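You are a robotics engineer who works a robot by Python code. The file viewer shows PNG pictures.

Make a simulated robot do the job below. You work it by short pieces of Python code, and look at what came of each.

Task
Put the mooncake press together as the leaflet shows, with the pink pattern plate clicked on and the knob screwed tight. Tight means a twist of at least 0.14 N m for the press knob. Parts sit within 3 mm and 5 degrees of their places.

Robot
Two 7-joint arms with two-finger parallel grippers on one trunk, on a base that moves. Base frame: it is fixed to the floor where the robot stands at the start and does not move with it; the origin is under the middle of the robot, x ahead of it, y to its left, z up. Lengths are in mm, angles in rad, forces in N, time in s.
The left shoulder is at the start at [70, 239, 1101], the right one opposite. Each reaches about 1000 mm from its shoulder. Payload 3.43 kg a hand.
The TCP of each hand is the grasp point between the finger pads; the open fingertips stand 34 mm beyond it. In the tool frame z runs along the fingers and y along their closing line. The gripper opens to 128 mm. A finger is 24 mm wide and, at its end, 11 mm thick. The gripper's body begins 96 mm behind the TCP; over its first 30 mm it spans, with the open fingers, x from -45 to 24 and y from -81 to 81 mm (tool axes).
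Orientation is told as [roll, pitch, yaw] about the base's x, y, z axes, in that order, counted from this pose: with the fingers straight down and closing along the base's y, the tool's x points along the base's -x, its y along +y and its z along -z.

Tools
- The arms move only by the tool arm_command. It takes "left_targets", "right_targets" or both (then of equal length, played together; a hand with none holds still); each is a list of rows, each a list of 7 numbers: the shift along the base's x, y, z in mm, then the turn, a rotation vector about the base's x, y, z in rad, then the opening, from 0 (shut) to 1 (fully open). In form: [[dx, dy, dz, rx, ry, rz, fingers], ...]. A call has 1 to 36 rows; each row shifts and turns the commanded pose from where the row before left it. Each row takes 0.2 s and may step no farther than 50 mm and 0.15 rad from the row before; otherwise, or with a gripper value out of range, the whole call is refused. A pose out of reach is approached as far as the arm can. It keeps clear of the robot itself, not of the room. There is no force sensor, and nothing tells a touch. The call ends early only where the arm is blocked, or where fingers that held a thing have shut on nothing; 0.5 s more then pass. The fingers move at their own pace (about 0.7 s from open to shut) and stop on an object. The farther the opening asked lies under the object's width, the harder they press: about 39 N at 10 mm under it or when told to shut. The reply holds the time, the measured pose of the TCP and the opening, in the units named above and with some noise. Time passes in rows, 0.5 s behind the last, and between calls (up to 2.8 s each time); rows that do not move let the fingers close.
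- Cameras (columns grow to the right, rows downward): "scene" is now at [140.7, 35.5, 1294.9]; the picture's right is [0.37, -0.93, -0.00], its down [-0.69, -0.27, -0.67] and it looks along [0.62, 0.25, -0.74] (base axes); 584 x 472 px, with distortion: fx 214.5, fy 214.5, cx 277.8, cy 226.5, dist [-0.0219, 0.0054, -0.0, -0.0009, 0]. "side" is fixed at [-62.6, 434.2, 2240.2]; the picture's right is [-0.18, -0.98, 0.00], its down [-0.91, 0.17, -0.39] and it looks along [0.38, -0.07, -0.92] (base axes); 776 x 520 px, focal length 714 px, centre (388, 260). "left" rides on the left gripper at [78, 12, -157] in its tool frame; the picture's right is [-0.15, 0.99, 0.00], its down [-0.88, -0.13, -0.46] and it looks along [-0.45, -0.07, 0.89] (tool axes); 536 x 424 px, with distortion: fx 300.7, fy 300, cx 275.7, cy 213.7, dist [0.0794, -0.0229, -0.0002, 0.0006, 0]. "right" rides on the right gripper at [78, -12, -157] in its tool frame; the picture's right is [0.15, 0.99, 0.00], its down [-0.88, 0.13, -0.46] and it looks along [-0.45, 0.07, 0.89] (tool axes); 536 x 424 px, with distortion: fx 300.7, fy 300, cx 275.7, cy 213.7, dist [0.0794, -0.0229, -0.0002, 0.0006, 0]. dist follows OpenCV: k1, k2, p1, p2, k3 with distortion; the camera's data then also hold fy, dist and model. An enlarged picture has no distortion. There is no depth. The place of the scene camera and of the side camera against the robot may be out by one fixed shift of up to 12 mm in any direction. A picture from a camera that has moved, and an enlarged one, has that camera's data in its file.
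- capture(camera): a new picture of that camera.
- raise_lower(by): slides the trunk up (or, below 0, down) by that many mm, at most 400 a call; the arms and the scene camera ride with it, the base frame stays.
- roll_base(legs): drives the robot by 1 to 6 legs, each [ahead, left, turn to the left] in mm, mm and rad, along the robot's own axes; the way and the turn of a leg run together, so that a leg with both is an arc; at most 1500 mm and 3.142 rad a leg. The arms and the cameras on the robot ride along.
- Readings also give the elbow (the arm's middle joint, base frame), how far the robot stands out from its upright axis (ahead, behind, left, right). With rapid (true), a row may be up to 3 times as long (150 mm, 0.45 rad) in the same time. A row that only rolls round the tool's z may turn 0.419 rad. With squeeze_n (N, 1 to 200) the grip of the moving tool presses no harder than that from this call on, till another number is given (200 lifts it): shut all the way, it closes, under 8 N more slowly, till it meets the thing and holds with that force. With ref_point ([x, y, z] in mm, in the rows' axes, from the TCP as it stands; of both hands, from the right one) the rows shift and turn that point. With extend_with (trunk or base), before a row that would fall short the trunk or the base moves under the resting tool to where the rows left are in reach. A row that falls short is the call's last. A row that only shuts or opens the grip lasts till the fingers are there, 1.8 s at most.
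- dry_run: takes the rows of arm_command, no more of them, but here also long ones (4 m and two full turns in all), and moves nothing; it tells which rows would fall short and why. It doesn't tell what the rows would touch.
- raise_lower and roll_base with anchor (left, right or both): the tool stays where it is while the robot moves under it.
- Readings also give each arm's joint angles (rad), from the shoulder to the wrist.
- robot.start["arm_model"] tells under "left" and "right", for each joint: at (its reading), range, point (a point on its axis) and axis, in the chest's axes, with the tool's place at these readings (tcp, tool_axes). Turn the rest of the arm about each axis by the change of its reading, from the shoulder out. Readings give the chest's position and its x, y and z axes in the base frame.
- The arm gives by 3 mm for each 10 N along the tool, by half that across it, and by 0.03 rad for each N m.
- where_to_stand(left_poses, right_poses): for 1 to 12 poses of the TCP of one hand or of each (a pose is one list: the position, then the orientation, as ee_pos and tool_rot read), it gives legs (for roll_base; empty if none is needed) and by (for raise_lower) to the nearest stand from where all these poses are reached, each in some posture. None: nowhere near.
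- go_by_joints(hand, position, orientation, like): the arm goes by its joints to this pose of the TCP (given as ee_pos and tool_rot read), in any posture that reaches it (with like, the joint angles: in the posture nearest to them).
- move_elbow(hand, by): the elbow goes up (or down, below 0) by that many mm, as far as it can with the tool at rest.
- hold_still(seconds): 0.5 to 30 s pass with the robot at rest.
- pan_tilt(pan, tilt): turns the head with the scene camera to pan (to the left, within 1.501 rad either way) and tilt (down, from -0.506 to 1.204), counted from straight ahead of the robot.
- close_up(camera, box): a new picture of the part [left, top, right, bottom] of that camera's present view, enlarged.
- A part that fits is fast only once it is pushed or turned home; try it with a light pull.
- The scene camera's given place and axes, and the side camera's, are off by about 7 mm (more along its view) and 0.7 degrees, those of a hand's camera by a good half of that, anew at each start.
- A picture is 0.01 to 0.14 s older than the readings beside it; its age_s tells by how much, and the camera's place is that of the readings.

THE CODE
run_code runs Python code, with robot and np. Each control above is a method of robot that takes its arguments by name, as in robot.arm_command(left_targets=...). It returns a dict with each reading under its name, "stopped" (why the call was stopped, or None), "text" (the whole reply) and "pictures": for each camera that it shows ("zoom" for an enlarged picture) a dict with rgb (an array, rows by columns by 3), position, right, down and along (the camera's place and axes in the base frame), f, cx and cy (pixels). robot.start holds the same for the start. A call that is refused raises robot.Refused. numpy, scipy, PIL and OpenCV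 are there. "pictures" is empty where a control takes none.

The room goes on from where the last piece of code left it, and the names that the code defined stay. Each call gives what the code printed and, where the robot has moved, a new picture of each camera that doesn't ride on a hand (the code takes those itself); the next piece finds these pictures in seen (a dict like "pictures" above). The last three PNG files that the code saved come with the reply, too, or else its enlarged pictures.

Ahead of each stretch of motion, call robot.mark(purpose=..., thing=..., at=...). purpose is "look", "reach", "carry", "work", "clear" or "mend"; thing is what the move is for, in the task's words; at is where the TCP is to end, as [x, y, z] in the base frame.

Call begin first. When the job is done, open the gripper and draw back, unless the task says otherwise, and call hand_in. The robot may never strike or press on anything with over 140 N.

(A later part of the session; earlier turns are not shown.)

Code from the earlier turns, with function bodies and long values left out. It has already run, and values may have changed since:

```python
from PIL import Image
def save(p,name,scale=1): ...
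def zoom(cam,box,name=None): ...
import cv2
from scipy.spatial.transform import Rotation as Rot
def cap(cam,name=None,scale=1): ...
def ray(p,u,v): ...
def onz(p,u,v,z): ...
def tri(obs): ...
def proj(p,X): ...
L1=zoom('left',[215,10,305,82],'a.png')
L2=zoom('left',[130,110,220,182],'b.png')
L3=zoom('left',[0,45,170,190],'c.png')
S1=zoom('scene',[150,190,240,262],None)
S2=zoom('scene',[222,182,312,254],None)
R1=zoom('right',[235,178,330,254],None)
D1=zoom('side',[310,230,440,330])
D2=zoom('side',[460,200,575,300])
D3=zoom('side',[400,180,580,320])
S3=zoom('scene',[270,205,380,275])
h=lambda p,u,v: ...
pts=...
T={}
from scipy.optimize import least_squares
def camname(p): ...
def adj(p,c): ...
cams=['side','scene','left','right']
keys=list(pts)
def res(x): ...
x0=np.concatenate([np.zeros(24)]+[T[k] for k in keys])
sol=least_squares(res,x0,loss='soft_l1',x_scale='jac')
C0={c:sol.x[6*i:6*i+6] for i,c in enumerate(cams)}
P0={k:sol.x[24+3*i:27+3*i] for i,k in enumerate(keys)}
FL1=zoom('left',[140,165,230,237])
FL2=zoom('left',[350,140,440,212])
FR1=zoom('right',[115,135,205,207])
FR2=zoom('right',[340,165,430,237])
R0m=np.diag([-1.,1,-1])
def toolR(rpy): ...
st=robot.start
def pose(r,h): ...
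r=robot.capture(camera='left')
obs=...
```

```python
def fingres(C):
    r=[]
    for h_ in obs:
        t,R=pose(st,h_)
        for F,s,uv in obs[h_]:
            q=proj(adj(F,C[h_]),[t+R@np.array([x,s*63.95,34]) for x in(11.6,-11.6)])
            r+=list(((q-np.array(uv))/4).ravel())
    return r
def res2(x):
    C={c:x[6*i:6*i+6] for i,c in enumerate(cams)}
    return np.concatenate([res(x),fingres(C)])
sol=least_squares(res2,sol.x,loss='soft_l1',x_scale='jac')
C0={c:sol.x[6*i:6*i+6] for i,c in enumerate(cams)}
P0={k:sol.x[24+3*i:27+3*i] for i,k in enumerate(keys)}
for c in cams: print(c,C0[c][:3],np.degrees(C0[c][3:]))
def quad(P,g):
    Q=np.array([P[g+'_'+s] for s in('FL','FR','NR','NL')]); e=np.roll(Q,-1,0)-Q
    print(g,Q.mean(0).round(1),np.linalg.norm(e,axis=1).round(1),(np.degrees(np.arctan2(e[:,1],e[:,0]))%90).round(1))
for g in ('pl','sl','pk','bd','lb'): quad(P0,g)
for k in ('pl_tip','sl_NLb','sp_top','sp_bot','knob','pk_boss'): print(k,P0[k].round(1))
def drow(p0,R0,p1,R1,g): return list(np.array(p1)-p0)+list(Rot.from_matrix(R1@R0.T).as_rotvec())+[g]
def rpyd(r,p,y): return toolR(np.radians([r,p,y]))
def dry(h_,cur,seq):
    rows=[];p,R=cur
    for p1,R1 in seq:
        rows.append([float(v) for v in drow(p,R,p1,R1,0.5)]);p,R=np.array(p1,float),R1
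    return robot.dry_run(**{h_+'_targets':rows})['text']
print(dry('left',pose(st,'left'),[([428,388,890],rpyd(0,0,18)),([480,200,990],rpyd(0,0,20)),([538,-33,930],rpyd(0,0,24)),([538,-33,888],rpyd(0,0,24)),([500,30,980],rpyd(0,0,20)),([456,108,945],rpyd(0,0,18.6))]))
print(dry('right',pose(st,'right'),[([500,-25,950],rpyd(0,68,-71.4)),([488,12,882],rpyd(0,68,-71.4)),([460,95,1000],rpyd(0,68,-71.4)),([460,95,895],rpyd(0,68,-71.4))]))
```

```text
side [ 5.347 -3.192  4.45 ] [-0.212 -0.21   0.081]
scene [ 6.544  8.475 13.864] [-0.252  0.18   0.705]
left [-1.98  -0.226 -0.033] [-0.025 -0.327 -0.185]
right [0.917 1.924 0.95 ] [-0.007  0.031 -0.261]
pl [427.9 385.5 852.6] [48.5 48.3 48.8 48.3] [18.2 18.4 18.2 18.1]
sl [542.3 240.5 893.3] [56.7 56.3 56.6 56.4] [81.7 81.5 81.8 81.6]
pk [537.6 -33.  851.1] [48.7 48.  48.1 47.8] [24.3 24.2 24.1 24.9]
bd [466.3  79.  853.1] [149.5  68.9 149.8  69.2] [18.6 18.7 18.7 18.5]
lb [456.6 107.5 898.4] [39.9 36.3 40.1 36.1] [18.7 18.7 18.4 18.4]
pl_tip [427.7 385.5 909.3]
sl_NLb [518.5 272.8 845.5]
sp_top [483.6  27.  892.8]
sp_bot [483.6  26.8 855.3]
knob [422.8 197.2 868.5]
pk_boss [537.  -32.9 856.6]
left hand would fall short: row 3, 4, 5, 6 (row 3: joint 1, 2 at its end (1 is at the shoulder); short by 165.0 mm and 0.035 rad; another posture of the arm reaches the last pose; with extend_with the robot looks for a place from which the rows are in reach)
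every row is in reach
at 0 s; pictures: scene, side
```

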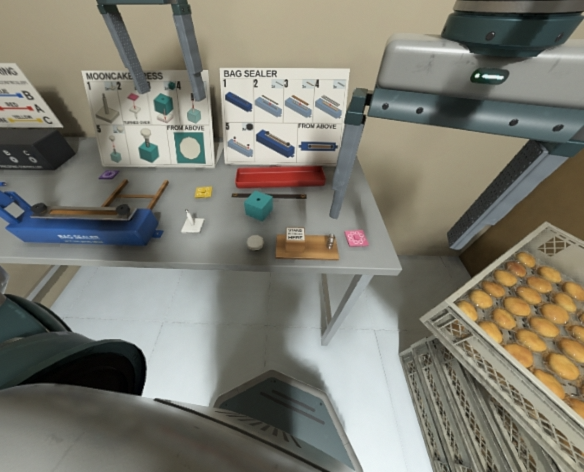

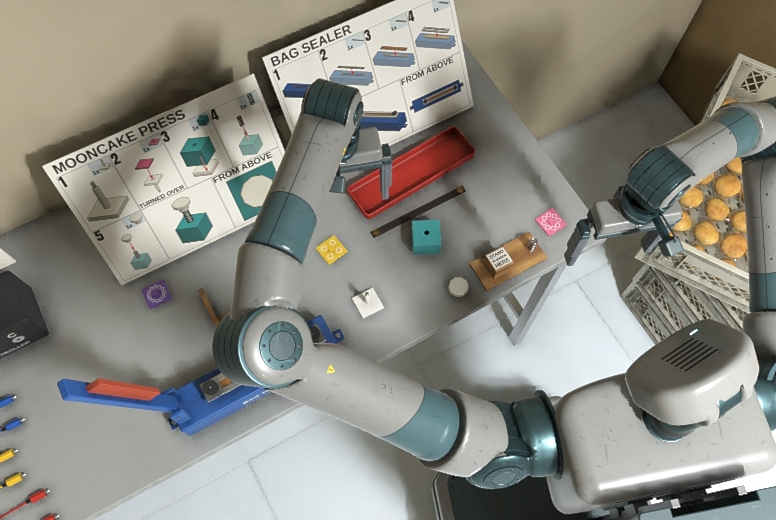

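```python
print(dry('right',pose(st,'right'),[([428,385,970],rpyd(0,0,18)),([428,385,890],rpyd(0,0,18)),([480,200,990],rpyd(0,0,20)),([538,-33,930],rpyd(0,0,24)),([538,-33,888],rpyd(0,0,24)),([456,108,945],rpyd(0,0,18.6))]))
print(dry('left',pose(st,'left'),[([542,240,900],rpyd(0,0,-8)),([542,240,1030],rpyd(0,0,-8)),([456,108,1030],rpyd(0,0,18.6)),([456,108,920],rpyd(0,0,18.6))]))
print(dry('left',pose(st,'left'),[([423,197,890],rpyd(0,0,0)),([423,197,1030],rpyd(0,0,0)),([456,108,1010],rpyd(0,0,18.6))]))
AM=st['arm_model']
def fk(h_,q,r=None):
    r=r or st
    m=AM[h_];R=np.eye(3);t=np.zeros(3);P=[]
    for i in range(7):
        a=np.array(m['axis'][i]);a/=np.linalg.norm(a);p=np.array(m['point'][i])
        P.append(R@p+t)
        Ri=Rot.from_rotvec(a*(q[i]-m['at'][i])).as_matrix()
        t=R@(p-Ri@p)+t;R=R@Ri
    Rc=np.array(r['chest axes']).T;tc=np.array(r['chest position'])
    return Rc@(R@np.array(m['tcp'])+t)+tc, Rc@R@np.array(m['tool_axes']).T, np.array(P)@Rc.T+tc
print(fk('left',st['left_joint angles'])[0],fk('right',st['right_joint angles'])[0])
w=robot.where_to_stand(left_poses=[[428,385,890,0,0,0.32],[538,-33,888,0,0,0.42],[456,108,945,0,0,0.32]]);print(w['text'])
```

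```text
right hand would fall short: row 1, 2, 3 (row 1: the arm would meet the robot's body; short by 94.0 mm and 0.07 rad; another posture of the arm reaches the last pose; with extend_with the robot looks for a place from which the rows are in reach)
left hand would fall short: row 3, 4 (row 3: joint 1, 2 at its end (1 is at the shoulder); short by 5.0 mm and 0.017 rad; another posture of the arm reaches the last pose; with extend_with the robot looks for a place from which the rows are in reach)
left hand would fall short: row 3 (row 3: joint 1, 2 at its end (1 is at the shoulder); short by 4.0 mm and 0.017 rad; another posture of the arm reaches the last pose; with extend_with the robot looks for a place from which the rows are in reach)
[ 513.625  401.345 1177.227] [ 356.13   -37.726 1118.445]
legs: []
by: 0.0
at 0 s; pictures: scene, side
```

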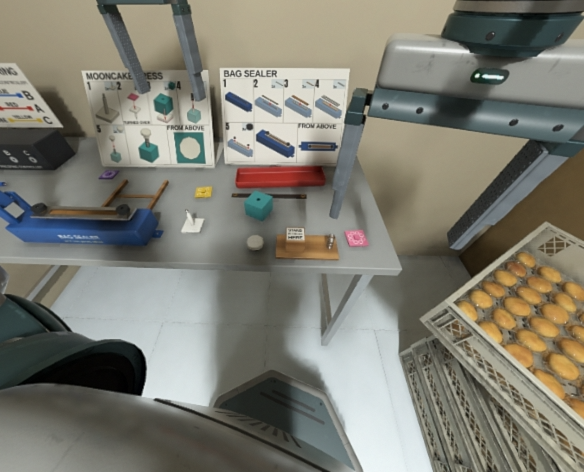

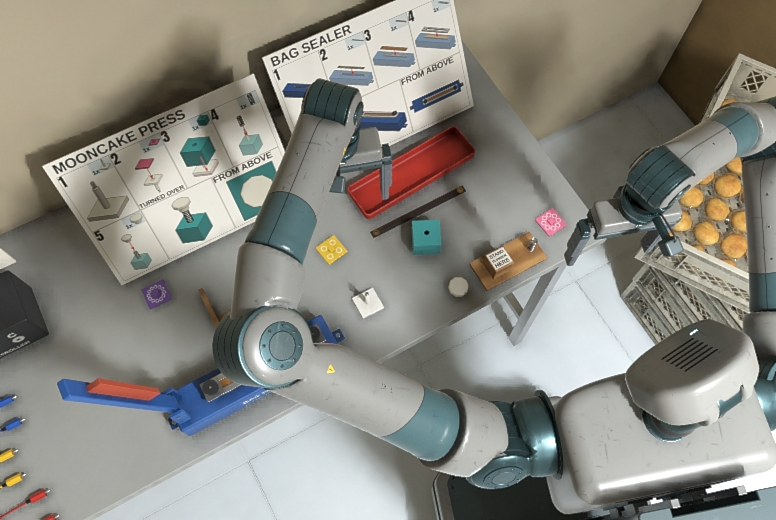

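```python
def ik(h_,p,R,like,w=3.0,r=None):
    lo,hi=np.array(AM[h_]['range']).T
    def f(q):
        t,Rq,_=fk(h_,q,r)
        return np.concatenate([t-p,300*Rot.from_matrix(Rq@R.T).as_rotvec(),np.array(w)*(q-like)*0.3])
    s=least_squares(f,np.clip(like,lo+.02,hi-.02),bounds=(lo,hi))
    return s.x,np.linalg.norm(s.fun[:6])
q0=np.array(st['left_joint angles'])
for like in ([1.8,0.9,-1.5,1.9,-1.0,1.5,-2.0],[2.2,0.9,-2.0,1.9,-1.0,1.5,-2.0],[1.6,1.1,-1.3,1.9,-1.3,1.5,-2.0],[2.5,0.7,-2.4,1.9,-.8,1.5,-2.0]):
    q,e=ik('left',np.array([428,385,1000.]),rpyd(0,0,18.2),np.array(like))
    print(q,round(e,2),'elbow',fk('left',q)[2][3].round())
    for s in np.linspace(0,1,7):
        t,R,P=fk('left',q0+(q-q0)*s); print('   ',t.round(),R[:,2].round(2),P[3].round())
    for p,y in(([428,385,888],18),([538,-33,890],24),([456,108,945],18.6),([456,108,1010],18.6),([542,240,900],-8),([423,197,890],0)):
        qq,e=ik('left',np.array(p,float),rpyd(0,0,y),q);print('      ',p,qq,round(e,2),fk('left',qq)[2][3].round())
```

```text
[ 1.898  1.268 -1.531  2.211 -1.277  1.791 -1.846] 0.0 elbow [ 220.  638. 1153.]
    [ 514.  401. 1177.] [ 0.  0. -1.] [ 206.  539. 1377.]
    [ 435.  512. 1167.] [ 0.05 -0.02 -1.  ] [ 100.  594. 1342.]
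    [ 378.  560. 1109.] [ 0.06 -0.13 -0.99] [  38.  635. 1265.]
    [ 365.  547. 1039.] [ 0.04 -0.24 -0.97] [  35.  660. 1180.]
    [385. 494. 994.] [-0.   -0.28 -0.96] [  82.  668. 1120.]
    [411. 431. 983.] [-0.03 -0.2  -0.98] [ 154.  660. 1109.]
    [ 428.  385. 1000.] [-0. -0. -1.] [ 220.  638. 1153.]
       [428, 385, 888] [ 1.707  1.308 -1.654  2.281 -1.513  1.584 -1.856] 0.0 [ 211.  644. 1117.]
       [538, -33, 890] [ 1.659  0.223 -1.615  1.76  -1.491  1.531 -1.189] 0.0 [ 493.  302. 1137.]
       [456, 108, 945] [ 1.776  0.578 -1.572  2.192 -1.366  1.561 -1.203] 0.0 [ 438.  446. 1178.]
       [456, 108, 1010] [ 1.907  0.574 -1.542  2.137 -1.219  1.596 -1.245] 0.0 [ 426.  444. 1226.]
       [542, 240, 900] [ 1.671  0.839 -1.606  2.003 -1.493  1.578 -2.118] 0.0 [ 379.  536. 1131.]
       [423, 197, 890] [ 1.661  0.828 -1.595  2.376 -1.497  1.556 -1.595] 0.0 [ 382.  533. 1128.]
[ 2.315  1.239 -2.032  2.211 -1.24   1.636 -1.896] 0.0 elbow [ 202.  635. 1203.]
    [ 514.  401. 1177.] [ 0.  0. -1.] [ 206.  539. 1377.]
    [ 428.  526. 1165.] [ 0.07 -0.04 -1.  ] [  84.  596. 1339.]
    [ 372.  571. 1094.] [ 0.1  -0.18 -0.98] [  19.  638. 1252.]
    [ 371.  542. 1017.] [ 0.08 -0.32 -0.94] [  27.  663. 1160.]
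    [400. 472. 977.] [ 0.02 -0.36 -0.93] [  88.  668. 1112.]
    [423. 407. 976.] [-0.03 -0.25 -0.97] [ 162.  658. 1129.]
    [ 428.  385. 1000.] [-0. -0. -1.] [ 202.  635. 1203.]
       [428, 385, 888] [ 2.121  1.268 -2.144  2.281 -1.48   1.436 -1.867] 0.0 [ 210.  640. 1166.]
       [538, -33, 890] [ 1.894  0.177 -1.916  1.76  -1.296  1.243 -1.241] 0.0 [ 478.  284. 1226.]
       [456, 108, 945] [ 2.062  0.534 -1.921  2.192 -1.267  1.267 -1.28 ] 0.0 [ 414.  431. 1272.]
       [456, 108, 1010] [ 2.188  0.538 -1.891  2.137 -1.108  1.323 -1.363] 0.0 [ 388.  432. 1314.]
       [542, 240, 900] [ 1.957  0.793 -1.996  2.003 -1.382  1.333 -2.151] 0.0 [ 373.  523. 1209.]
       [423, 197, 890] [ 1.974  0.78  -1.982  2.376 -1.455  1.287 -1.621] 0.0 [ 374.  519. 1217.]
[ 1.719  1.26  -1.317  2.211 -1.29   1.856 -1.826] 0.0 elbow [ 228.  637. 1133.]
    [ 514.  401. 1177.] [ 0.  0. -1.] [ 206.  539. 1377.]
    [ 438.  507. 1166.] [ 0.04 -0.02 -1.  ] [ 107.  593. 1341.]
    [ 382.  554. 1112.] [ 0.04 -0.11 -0.99] [  48.  634. 1268.]
    [ 366.  545. 1047.] [ 0.02 -0.21 -0.98] [  42.  660. 1185.]
    [ 381.  498. 1000.] [-0.02 -0.25 -0.97] [  84.  668. 1122.]
    [407. 437. 986.] [-0.04 -0.18 -0.98] [ 156.  660. 1102.]
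    [ 428.  385. 1000.] [-0. -0. -1.] [ 228.  637. 1133.]
       [428, 385, 888] [ 1.522  1.307 -1.439  2.281 -1.525  1.643 -1.853] 0.0 [ 212.  644. 1098.]
       [538, -33, 890] [ 1.558  0.221 -1.486  1.76  -1.568  1.654 -1.184] 0.0 [ 495.  301. 1098.]
       [456, 108, 945] [ 1.652  0.57  -1.421  2.192 -1.402  1.687 -1.179] 0.0 [ 446.  443. 1136.]
       [456, 108, 1010] [ 1.786  0.563 -1.392  2.137 -1.257  1.715 -1.204] 0.0 [ 439.  441. 1187.]
       [542, 240, 900] [ 1.542  0.835 -1.432  2.003 -1.539  1.686 -2.112] 0.0 [ 381.  535. 1096.]
       [423, 197, 890] [ 1.52   0.822 -1.421  2.375 -1.514  1.674 -1.588] 0.0 [ 385.  531. 1090.]
[ 2.668  1.127 -2.497  2.211 -1.18   1.437 -1.971] 0.0 elbow [ 185.  618. 1268.]
    [ 514.  401. 1177.] [ 0.  0. -1.] [ 206.  539. 1377.]
    [ 424.  537. 1157.] [ 0.1  -0.08 -0.99] [  71.  602. 1331.]
    [ 377.  571. 1069.] [ 0.14 -0.27 -0.95] [  12.  646. 1228.]
    [395. 515. 989.] [ 0.11 -0.43 -0.9 ] [  41.  667. 1135.]
    [428. 424. 961.] [ 0.02 -0.45 -0.89] [ 121.  666. 1109.]
    [440. 368. 970.] [-0.04 -0.29 -0.96] [ 187.  648. 1164.]
    [ 428.  385. 1000.] [-0. -0. -1.] [ 185.  618. 1268.]
       [428, 385, 888] [ 2.442  1.155 -2.566  2.281 -1.432  1.243 -1.89 ] 0.0 [ 212.  624. 1228.]
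       [538, -33, 890] [ 2.099  0.07  -2.191  1.76  -1.06   0.977 -1.363] 0.0 [ 450.  243. 1301.]
       [456, 108, 945] [ 2.305  0.414 -2.231  2.192 -1.127  0.984 -1.403] 0.0 [ 382.  388. 1356.]
       [456, 108, 1010] [ 2.422  0.432 -2.194  2.137 -0.956  1.076 -1.521] 0.0 [ 348.  394. 1389.]
       [542, 240, 900] [ 2.173  0.686 -2.316  2.003 -1.258  1.102 -2.214] 0.0 [ 368.  492. 1279.]
       [423, 197, 890] [ 2.22   0.66  -2.304  2.376 -1.399  1.021 -1.663] 0.0 [ 364.  483. 1297.]
at 0 s; pictures: none, as the robot has not moved
```

```python
q,e=ik('left',np.array([428,385.5,1010.]),rpyd(0,0,18.2),np.array([2.1,1.25,-1.8,2.2,-1.25,1.7,-1.87]))
robot.mark(purpose='reach',thing='plunger',at=[428,385.5,889])
r=robot.go_by_joints(hand='left',position=[428,385.5,1010],orientation=[0,0,float(np.radians(18.2))],like=[float(v) for v in q])
print(r['text']); last=r
def zoomat(cam,X,size=90,name=None,scale=1):
    p=cap(cam); u,v=proj(adj(p,C0[cam]),X)[0]
    H,W=p['rgb'].shape[:2]; w=size; hh=size*H/W
    l=float(np.clip(u-w/2,0,W-w)); t=float(np.clip(v-hh/2,0,H-hh))
    z=zoom(cam,[int(round(l)),int(round(t)),int(round(l+w)),int(round(t+hh))]); z['cam']=cam; z['rd']={k:v for k,v in last.items() if k!='pictures'}
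    if name: save(z,name,scale)
    return z
A1=zoomat('left',[428,385.5,870],100,'a.png',2)
A0=cap('left','b.png',2)
print({k:v for k,v in A1.items() if k not in('rgb','rd')})
```

```text
time: 5.7
left_ee_pos: [399.1, 463.8, 979.6]
left_tool_rot: [-0.123, 0.15, 0.388]
left_width: 128.0
left_joint angles: [1.607, 1.482, -1.267, 2.086, -1.203, 1.831, -2.065]
left_elbow: [140.8, 661.3, 1112.1]
right_ee_pos: [362.4, -38.1, 1116.2]
right_tool_rot: [0.003, 0.004, -0.001]
right_width: 127.9
right_joint angles: [1.799, 0.271, -0.995, 2.143, -1.005, 1.946, -1.089]
right_elbow: [477.3, -325.0, 1212.1]
trunk travel left (down, up): [-581.0, 359.0]
robot x, y, heading: [4.2, 0.4, -0.001]
stands out: [562.0, 299.0, 741.0, 404.0]
chest position: [3.9, 3.8, 1099.8]
chest axes: [[1.0, 0.0018, -0.0039], [-0.0018, 1.0, -0.0031], [0.0039, 0.0031, 1.0]]
head pan, tilt: [0.374, 0.833]
stopped (left hand): the arm was blocked; the commanded pose is now the measured one
{'position': array([ 337.6,  473.1, 1144.8]), 'right': array([-0.249,  0.956, -0.156]), 'down': array([0.895, 0.289, 0.34 ]), 'along': array([ 0.37 , -0.055, -0.927]), 'f': 1607.8, 'cx': 594.8, 'cy': 419.4, 'age_s': 0.046, 'cam': 'left'}
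at 6 s; pictures: scene, side, a.png, b.png
```

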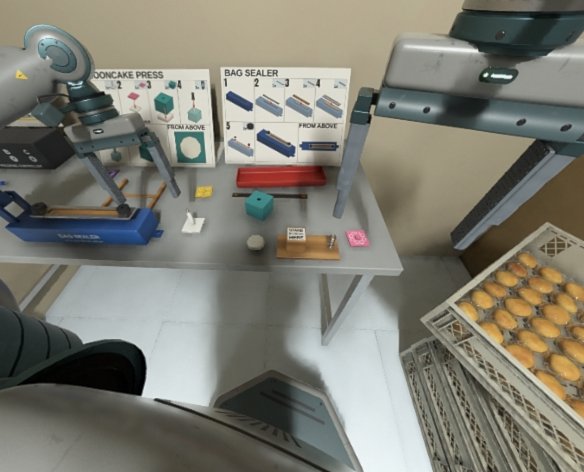

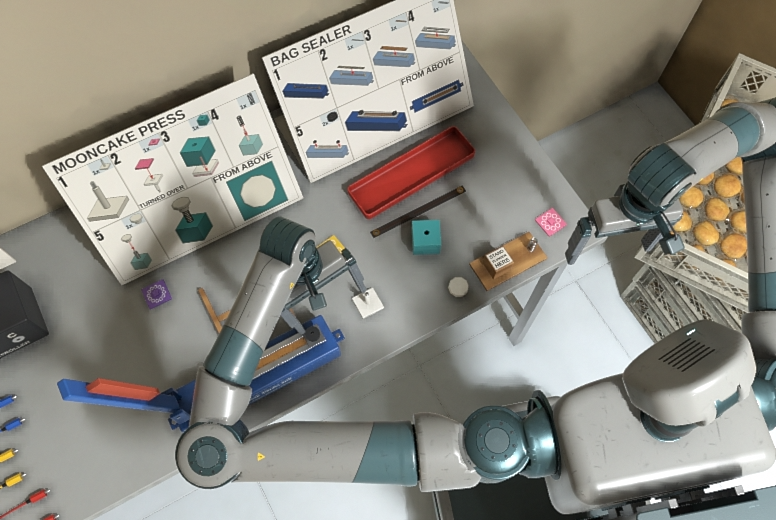

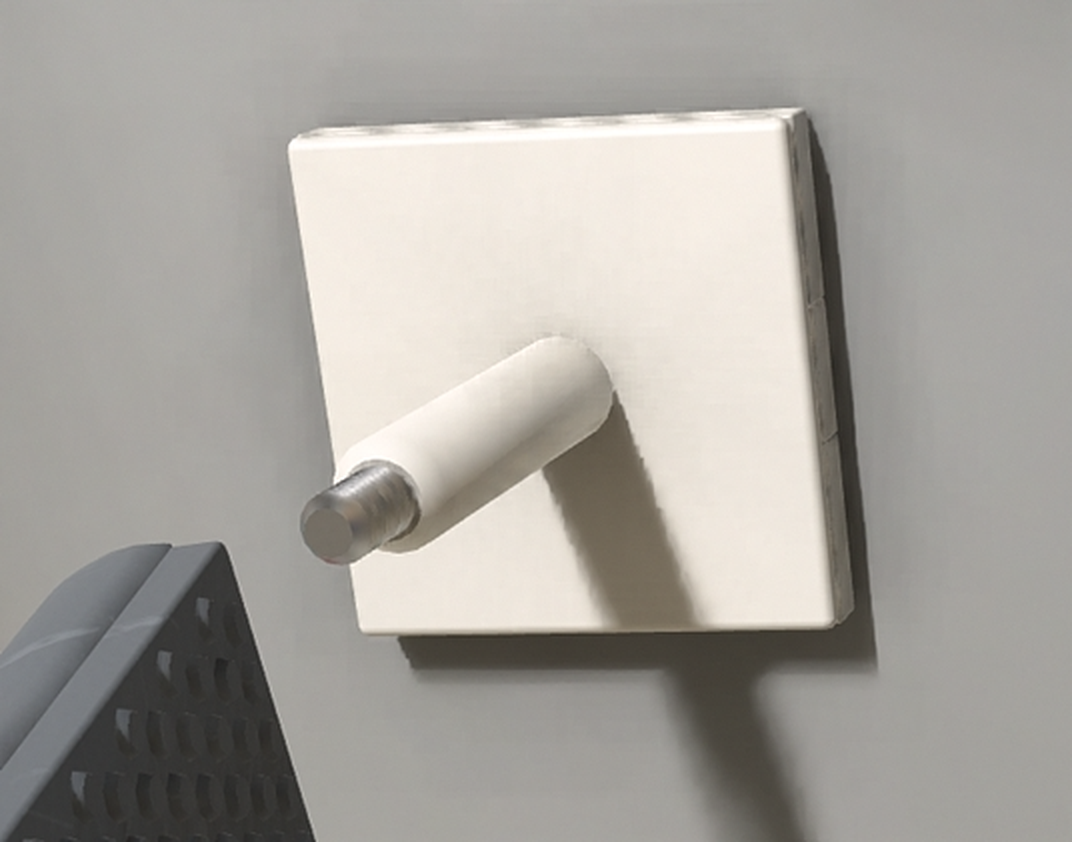

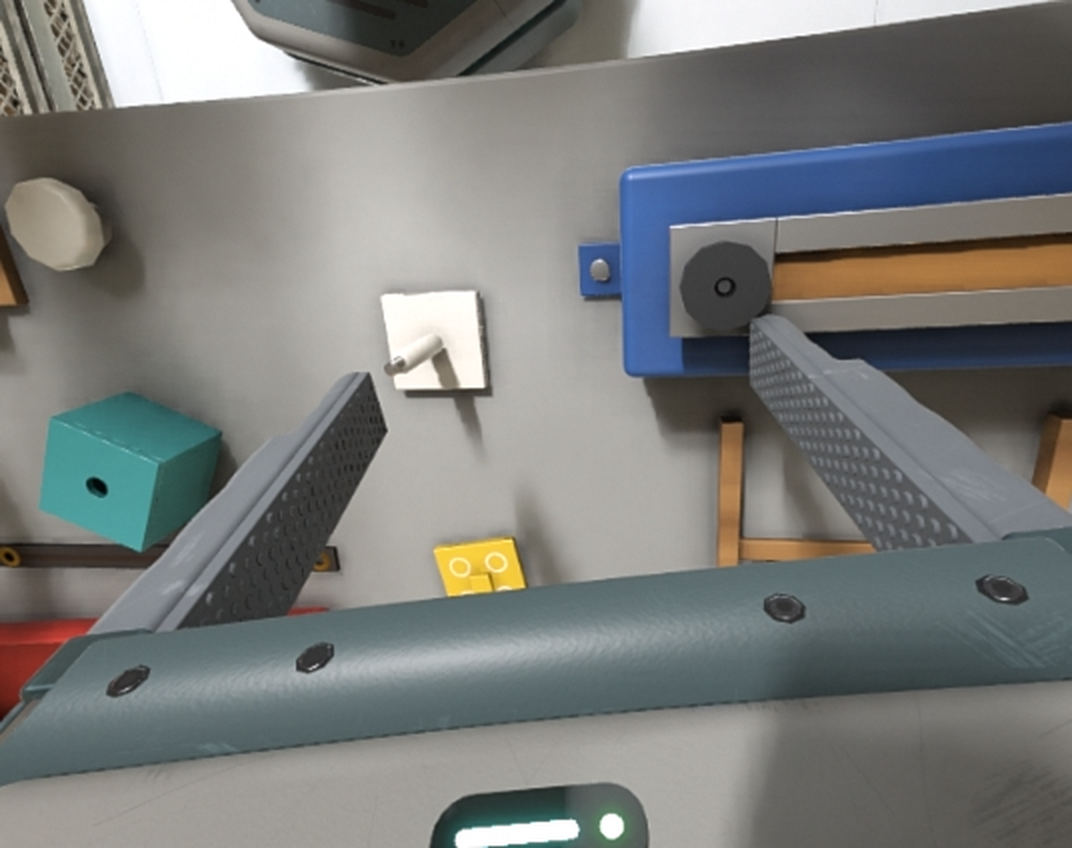

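```python
t,R=pose(last,'left')
for x in(12,-12):
  for y in (64,75,-64): print(x,y,(t+R@np.array([x,y,34])).round(1))
Z=zoom('scene',[85,175,175,247],'a.png')
Z2=zoom('left',[315,105,415,185],'b.png')
s0=st['pictures']; 
a=np.hstack([s0['side']['rgb'][290:440,40:360],seen['side']['rgb'][290:440,40:360]])
b=np.hstack([s0['scene']['rgb'][160:260,0:200],seen['scene']['rgb'][160:260,0:200]])
Image.fromarray(np.vstack([cv2.resize(a,(1280,300),interpolation=cv2.INTER_CUBIC),cv2.resize(b,(1280,320),interpolation=cv2.INTER_CUBIC)])).save('c.png')
```

```text
12 64 [359.9 511.9 940.3]
12 75 [355.6 521.9 938.9]
12 -64 [410.1 395.2 955.8]
-12 64 [381.9 520.9 936.7]
-12 75 [377.6 530.9 935.3]
-12 -64 [432.1 404.2 952.2]
at 6 s; pictures: a.png, b.png, c.png
```

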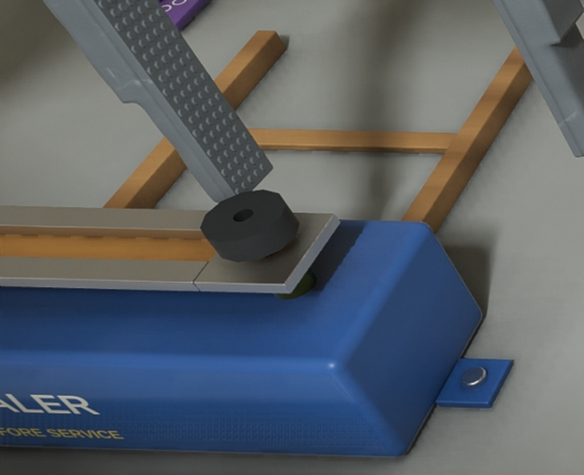

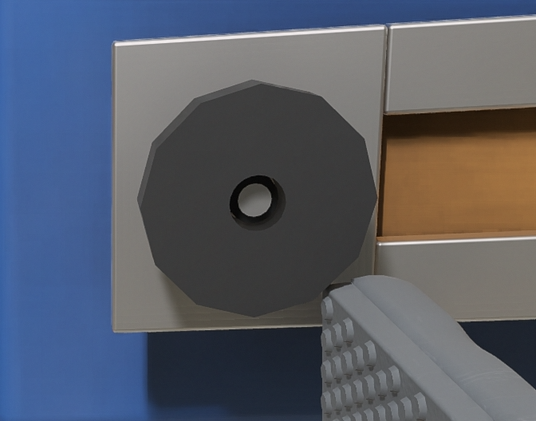

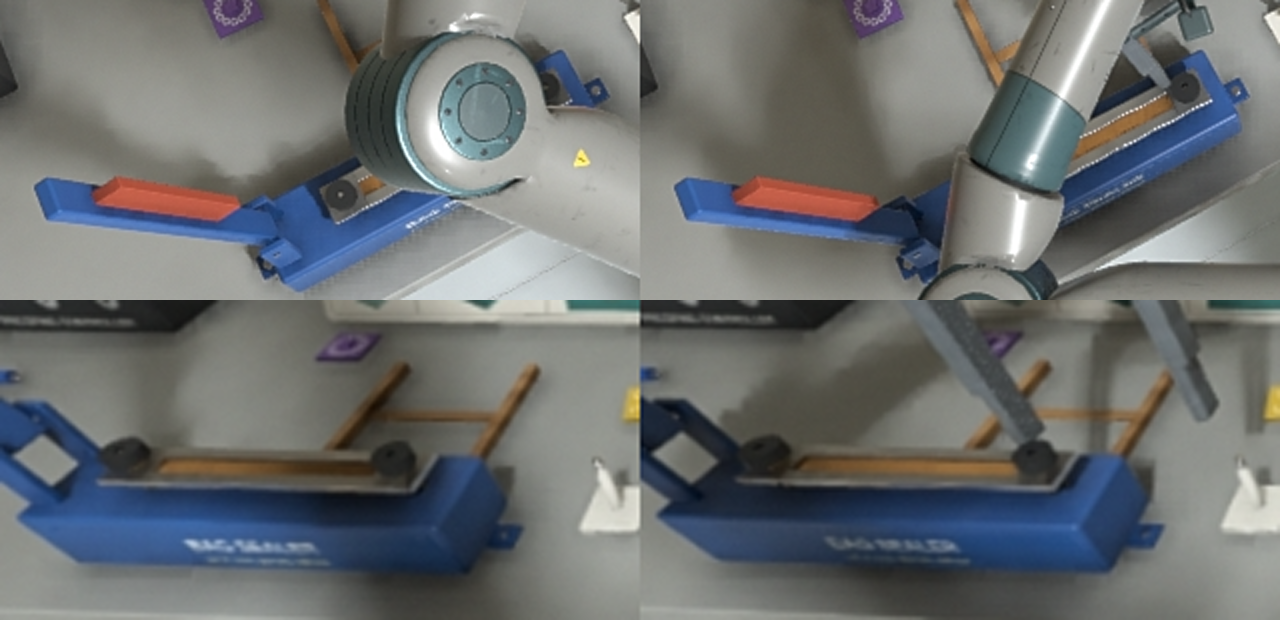

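```python
from scipy.interpolate import PchipInterpolator
CMD={'left':list(pose(last,'left'))+[1.0],'right':list(pose(last,'right'))+[1.0]}
def plan(h_,wps,n=None,v=38.,w=0.125,start=None):
    """wps: list of (pos,R,opening mm). Smooth rows through them."""
    p0,R0,g0=start or CMD[h_]
    P=[np.array(p0,float)]+[np.array(a[0],float) for a in wps]; Rs=[R0]+[a[1] for a in wps]; G=[g0]+[a[2]/128. for a in wps]
    rv=[Rot.from_matrix(Rs[i+1]@Rs[i].T).as_rotvec() for i in range(len(wps))]
    L=np.concatenate([[0],np.cumsum([max(np.linalg.norm(P[i+1]-P[i])/v,np.linalg.norm(rv[i])/w,1e-3) for i in range(len(wps))])])
    f=PchipInterpolator(L,np.array(P)); 
    if n is None: n=int(np.ceil(L[-1]))+2
    wt=np.ones(n)
    if n>=5: wt[[0,-1]]=0.35; wt[[1,-2]]=0.75
    elif n>=3: wt[[0,-1]]=0.5
    S=np.cumsum(wt)/wt.sum()*L[-1]
    rows=[];p,R=P[0],R0
    for s in S:
        s=min(s,L[-1]); i=min(np.searchsorted(L,s,side='right')-1,len(wps)-1); a=(s-L[i])/(L[i+1]-L[i])
        p1=f(s);R1=Rot.from_rotvec(rv[i]*a).as_matrix()@Rs[i]; g=G[i]+(G[i+1]-G[i])*a
        rows.append([float(x) for x in drow(p,R,p1,R1,float(np.clip(g,0,1)))]);p,R=p1,R1
    return rows,[P[-1],Rs[-1],G[-1]]
def show(r,hs=('left','right')):
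    for h_ in hs: print(h_,r[h_+'_ee_pos'],np.degrees(r[h_+'_tool_rot']).round(2),r[h_+'_width'],r[h_+'_joint angles'],r[h_+'_elbow'])
    print('t',r['time'],'stopped',r['stopped'])
def run(quiet=False,**kw):
    global last
    args={};ends={}
    for k,val in kw.items():
        if k in('left','right'): args[k+'_targets'],ends[k]=val
        else: args[k]=val
    r=robot.arm_command(**args); last=r
    for h_ in ends:
        CMD[h_]=ends[h_] if not r['stopped'] else list(pose(r,h_))+[ends[h_][2]]
    if r['stopped']: print(r['text'])
    elif not quiet: show(r,tuple(ends))
    return r
t,R=pose(last,'left')
robot.mark(purpose='mend',thing='left finger off the bag sealer, on to the plunger',at=[428,385.5,965])
r=run(left=plan('left',[(t+[5,2,25],R,128),([424,405,1000],rpyd(0,0,18.2),70),([428,385.5,965],rpyd(0,0,18.2),40)],v=28))
A2=zoomat('left',[428,385.5,875],110,'a.png',2)
print({k:v for k,v in A2.items() if k not in('rgb','rd')})
```

```text
left [425.9, 383.1, 968.9] [-3.09 -0.11 19.14] 39.7 [1.581, 1.293, -1.234, 2.253, -1.335, 1.782, -1.82] [213.8, 645.3, 1113.4]
t 8.3 stopped None
{'position': array([ 345.9,  377.2, 1125.7]), 'right': array([-0.186,  0.981, -0.052]), 'down': array([0.866, 0.189, 0.463]), 'along': array([ 0.464,  0.041, -0.885]), 'f': 1465.1, 'cx': 213.3, 'cy': 453.8, 'age_s': 0.022, 'cam': 'left'}
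at 8 s; pictures: scene, side, a.png
```

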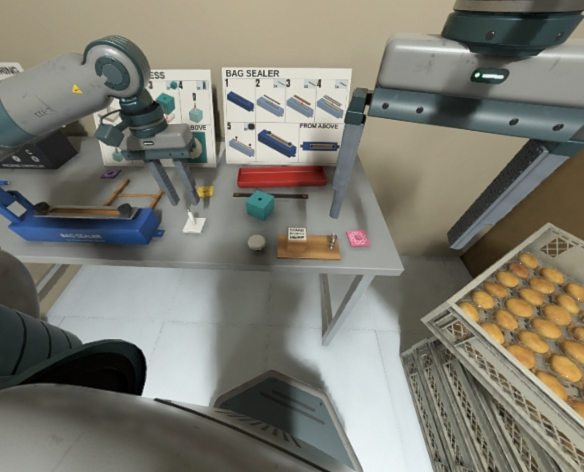

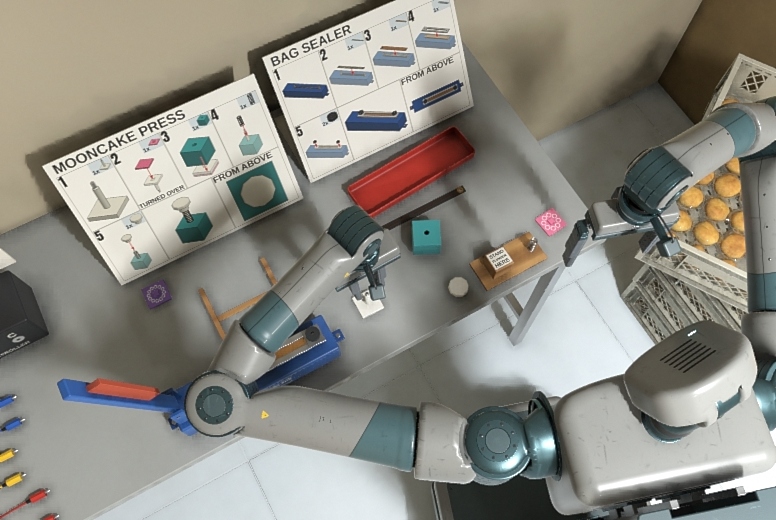

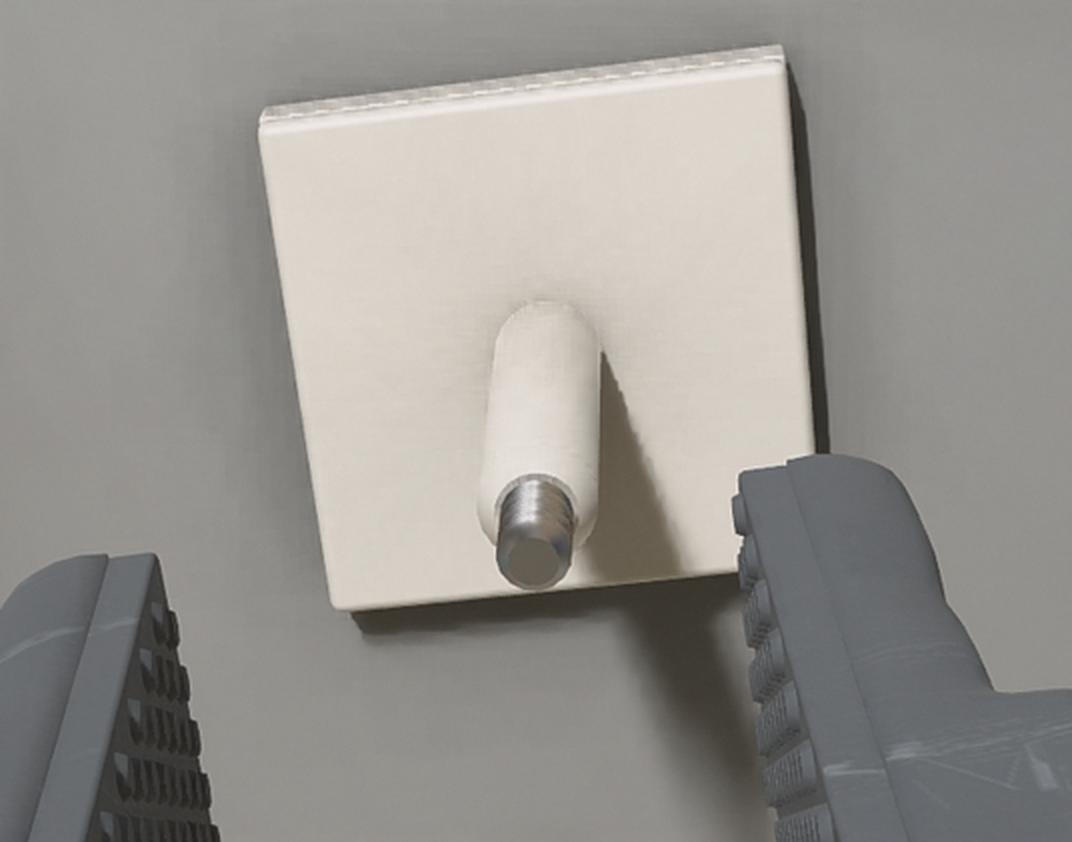

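```python
for k,uv in dict(pl_NR=(288,143),pl_NL=(787,121),pl_FL=(834,629),pl_FR=(360,635),pl_tip=(329,533)).items(): pts[k].append(h(A1,*uv))
for k,uv in dict(pl_NR=(258,127),pl_NL=(785,63),pl_FR=(332,611),pl_tip=(532,561)).items(): pts[k].append(h(A2,*uv))
A0['cam']='left'
for k,uv in dict(sl_hole=(96,487),sl_NR=(51,419),sl_NL=(161,462),sl_FL=(139,551),sl_FR=(39,511)).items(): pts[k].append(h(A0,*uv))
FO=[]
for h_ in obs:
    for F,s,uv in obs[h_]:
        F['rd']=st;F['cam']=h_
        for x,(u,v) in zip((11.6,-11.6),uv): FO.append(((F,u,v),[x,s*63.95,34]))
FO+= [(h(A2,156,552),[11.6,-19.85,34]),(h(A2,739,471),[11.6,19.85,34])]
def cn(p): return p.get('cam') or camname(p)
def BA():
    global C0,P0
    keys=list(pts)
    shots=sorted({tuple(p['position']) for k in keys for p,_,_ in pts[k]})
    ns=len(shots);o=24+6*ns
    def rs(x):
        C={c:x[6*i:6*i+6] for i,c in enumerate(cams)}
        N={s:x[24+6*i:30+6*i] for i,s in enumerate(shots)}
        P={k:x[o+3*i:o+3+3*i] for i,k in enumerate(keys)}
        r=[];cache={}
        for k in keys:
            for p,u,v in pts[k]:
                if id(p) not in cache: cache[id(p)]=adj(p,C[cn(p)]+N[tuple(p['position'])])
                r+=list((proj(cache[id(p)],P[k])[0]-[u,v]))
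        for c in cams:
            s=(8,0.007) if c in('side','scene') else (2.5,0.0045)
            r+=list(C[c][:3]/s[0])+list(C[c][3:]/s[1])
        for s in shots: r+=list(N[s][:3]/0.3)+list(N[s][3:]/0.001)
        for (p,u,v),X in FO:
            t,R=pose(p['rd'],p['cam']); r+=list((proj(adj(p,C[p['cam']]),t+R@np.array(X))[0]-[u,v])/4)
        for g in ('pl','sl','pk','bd','lb'):
            zs=np.array([P[g+'_'+s][2] for s in('FL','FR','NR','NL')]); r+=list((zs-zs.mean())/0.2)
        r+=list((P['sp_top']-P['sp_bot'])[:2]/0.7)
        r+=list((P['pl_tip']-np.mean([P['pl_'+s] for s in('FL','FR','NR','NL')],0))[:2]/0.4)
        r+=list((P['sl_NL']-P['sl_NLb'])[:2]/0.4)+list((P['sl_NR']-P['sl_NRb'])[:2]/0.4)
        return np.array(r)
    x0=np.concatenate([C0[c] for c in cams]+[np.zeros(6*ns)]+[P0[k] if k in P0 else tri([(adj(p,C0[cn(p)]),u,v) for p,u,v in pts[k]])[0] for k in keys])
    s=least_squares(rs,x0,loss='soft_l1',x_scale='jac',max_nfev=40)
    C0={c:s.x[6*i:6*i+6] for i,c in enumerate(cams)}
    P0={k:s.x[o+3*i:o+3+3*i] for i,k in enumerate(keys)}
    print('rms',np.sqrt(np.mean(s.fun**2)),'max',np.abs(s.fun).max())
    for c in cams: print(c,C0[c][:3],np.degrees(C0[c][3:]))
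    for g in ('pl','sl','pk','bd','lb'): quad(P0,g)
    for k in ('pl_tip','sl_NLb','sp_top','sp_bot','knob','pk_boss'): print(k,P0[k].round(1))
BA()
for p in (A1,A2):
    t,R=pose(p['rd'],'left'); print(R.T@(p['position']-t), R.T@p['right'],R.T@p['along'])
```

```text
rms 0.70621422486266 max 7.589684375802762
side [ 6.234 -2.98   7.406] [-0.194 -0.245  0.076]
scene [ 6.439  7.847 14.214] [-0.22   0.112  0.729]
left [-2.507 -0.104 -0.072] [ 0.045 -0.228 -0.197]
right [0.146 1.641 0.933] [-0.092  0.237 -0.233]
pl [427.6 385.5 854.5] [48.5 48.1 48.6 48.3] [18.1 18.2 18.3 18.1]
sl [541.8 240.9 894.8] [56.5 56.2 56.4 56.3] [81.8 81.6 81.9 81.6]
pk [537.3 -31.7 852.2] [48.6 47.9 48.  47.8] [24.3 24.2 24.1 24.9]
bd [466.1  79.9 854.4] [149.1  68.8 149.4  69.1] [18.6 18.8 18.7 18.5]
lb [456.4 108.3 899.5] [39.8 36.2 40.  36. ] [18.7 18.7 18.5 18.4]
pl_tip [427.4 385.5 910.7]
sl_NLb [518.  273.2 847.1]
sp_top [483.5  27.9 893.8]
sp_bot [483.4  27.8 856.4]
knob [422.7 197.7 870. ]
pk_boss [536.8 -31.7 857.6]
[  77.497   12.574 -158.101] [-0.153  0.988  0.013] [-0.457 -0.083  0.886]
[  77.199   12.15  -157.841] [-0.146  0.989 -0.001] [-0.45  -0.066  0.891]
at 8 s; pictures: none, as the robot has not moved
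```

```python
def sync(h_): CMD[h_]=list(pose(last,h_))+[CMD[h_][2]]
sync('left')
robot.mark(purpose='reach',thing='plunger',at=[427.5,385.5,892])
r=run(left=plan('left',[([427.5,385.5,935],rpyd(0,0,18.2),36),([427.5,385.5,892],rpyd(0,0,18.2),26)],v=25))
A3=zoomat('left',[427.5,385.5,862],130,'a.png',2)
Z=zoomat('scene',[427.5,385.5,870],90,'b.png',1.5)
```

```text
left [427.6, 386.3, 891.5] [ 0.    0.34 18.16] 24.7 [1.429, 1.293, -1.307, 2.286, -1.515, 1.693, -1.836] [213.7, 646.8, 1087.7]
t 10.1 stopped None
at 10 s; pictures: scene, side, a.png, b.png
```

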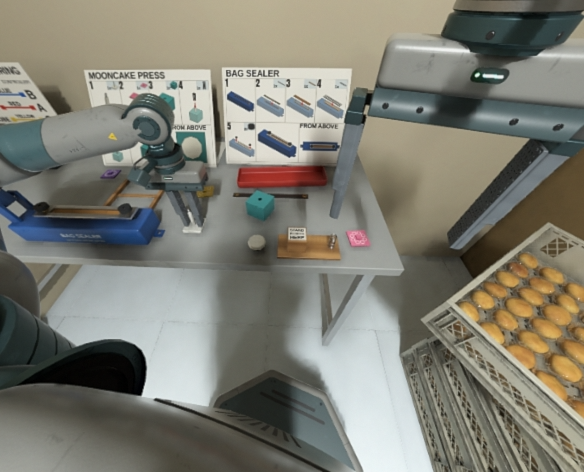

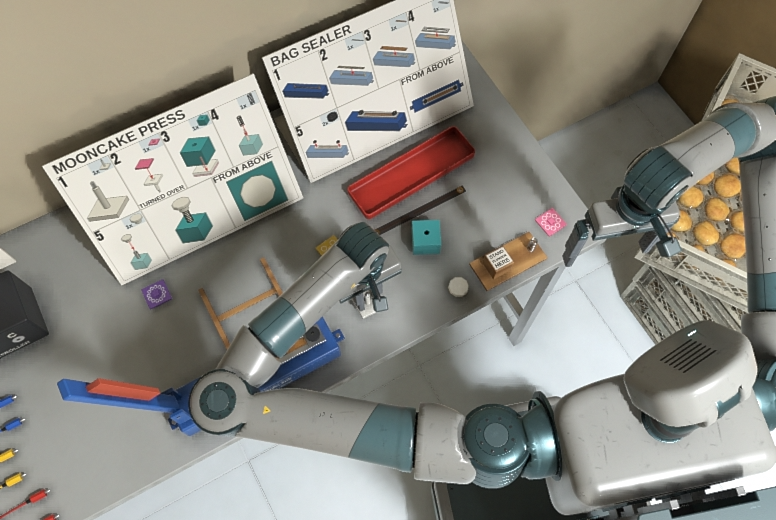

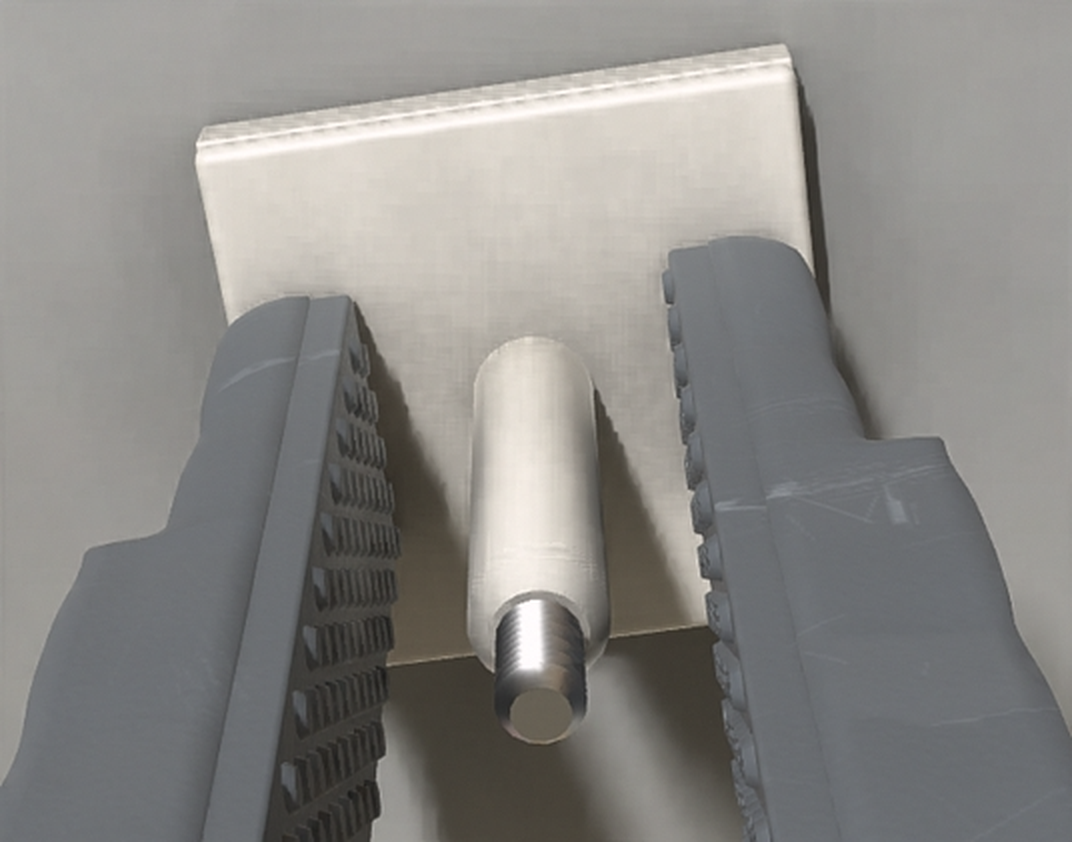

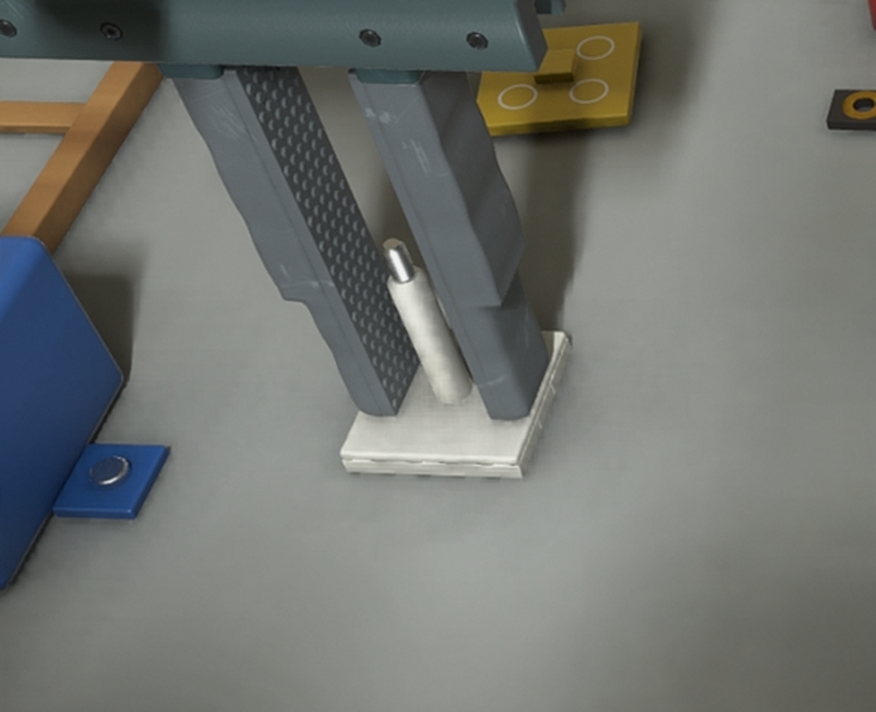

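```python
for k,uv in dict(pl_NR=(195,157),pl_NL=(796,71),pl_tip=(541,714)).items(): pts[k].append(h(A3,*uv))
FO+= [(h(A3,351,294),[11.6,-12.35,34]),(h(A3,669,250),[11.6,12.35,34])]
def grip(h_,mm,**kw):
    p,R,g=CMD[h_]; return run(**{h_:([[0,0,0,0,0,0,mm/128.]],[p,R,mm/128.])},**kw)
r=grip('left',0)
A4=zoomat('left',[427.5,385.5,862],130,'a.png',2)
BA()
wp=[([429,383,935],rpyd(0,0,18.2),0),([470,290,975],rpyd(0,0,19),0),([530,80,975],rpyd(0,0,23),0),([537.3,-20,960],rpyd(0,0,24.2),0),([537.3,-31.7,930],rpyd(0,0,24.2),0)]
pl_=plan('left',wp); print(len(pl_[0]),robot.dry_run(left_targets=pl_[0])['text'])
```

```text
left [427.6, 385.9, 891.6] [ 0.06 -0.11 18.22] 8.7 [1.429, 1.293, -1.306, 2.292, -1.52, 1.691, -1.833] [213.7, 646.8, 1087.7]
t 10.7 stopped None
rms 0.7067440899712176 max 7.1387603134047435
side [ 5.779 -2.535  7.479] [-0.172 -0.226  0.076]
scene [ 6.228  7.836 14.201] [-0.203  0.139  0.713]
left [-2.255 -0.284 -0.06 ] [ 0.01  -0.26  -0.202]
right [0.168 1.548 0.901] [-0.12   0.231 -0.237]
pl [427.7 385.4 854.6] [48.4 48.1 48.6 48.2] [18.1 18.2 18.3 18.1]
sl [541.9 240.9 894.9] [56.5 56.2 56.4 56.2] [81.8 81.5 81.9 81.6]
pk [537.3 -31.8 852.5] [48.6 47.9 48.  47.8] [24.3 24.2 24.1 24.9]
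bd [466.2  79.9 854.6] [149.1  68.8 149.4  69.1] [18.6 18.8 18.7 18.5]
lb [456.5 108.3 899.7] [39.8 36.2 40.  36. ] [18.7 18.7 18.5 18.4]
pl_tip [427.5 385.4 910.7]
sl_NLb [518.1 273.2 847.3]
sp_top [483.6  27.9 894. ]
sp_bot [483.5  27.8 856.6]
knob [422.8 197.7 870.1]
pk_boss [536.8 -31.7 857.9]
16 every row is in reach
at 11 s; pictures: scene, side, a.png
```

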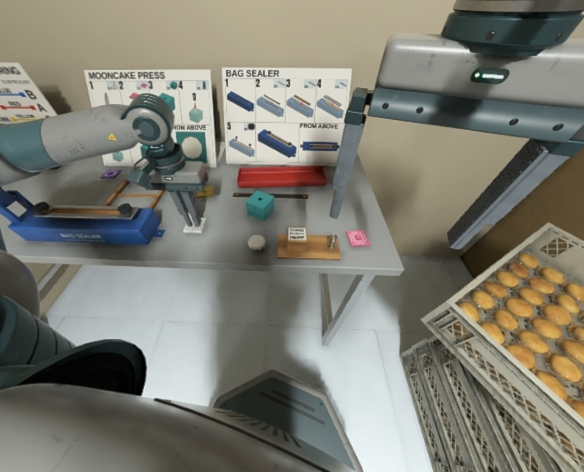

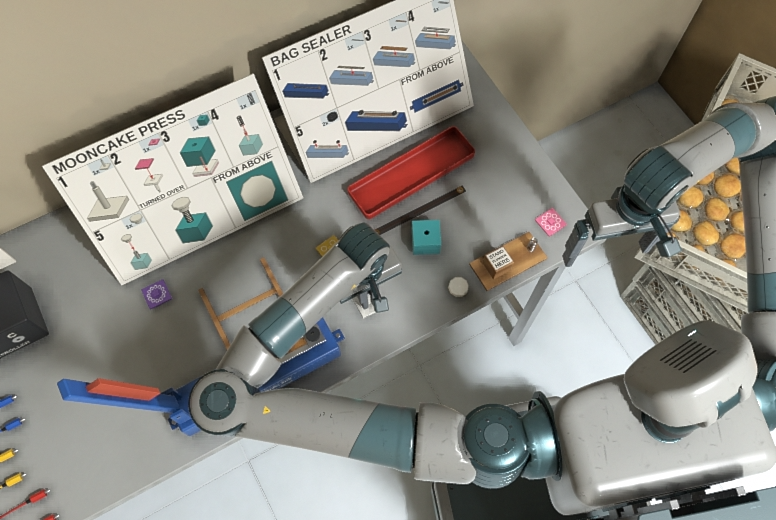

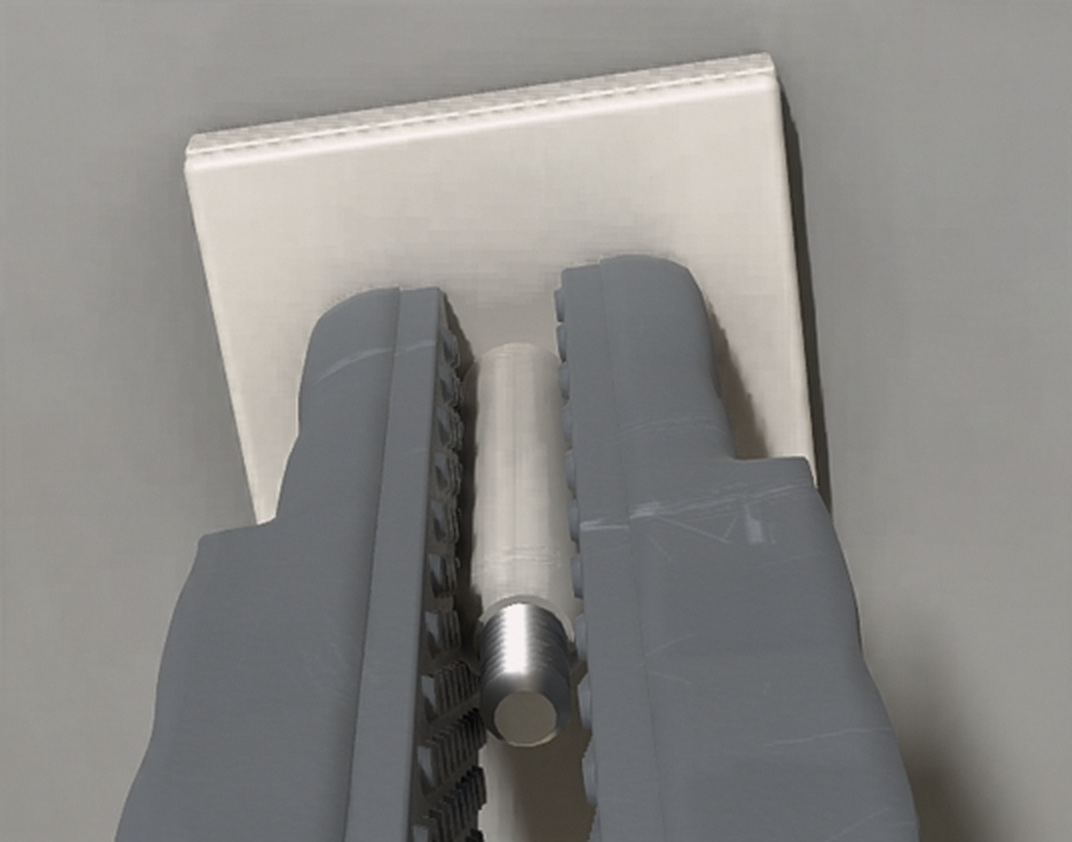

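```python
robot.mark(purpose='carry',thing='plunger to the pink pattern plate',at=[537.3,-31.7,905])
r=run(left=pl_)
A5=zoomat('left',[537.3,-31.7,875],140,'a.png',2)
S5=zoomat('scene',[537.3,-31.7,870],90,'b.png',2)
R5=zoomat('right',[537.3,-31.7,870],90,'c.png',2)
```

```text
left [535.8, -29.8, 930.1] [ 0.17 -0.17 24.35] 8.7 [1.632, 0.216, -1.466, 1.765, -1.494, 1.676, -1.168] [492.6, 303.3, 1131.1]
t 15.1 stopped None
at 15 s; pictures: scene, side, a.png, b.png, c.png
```

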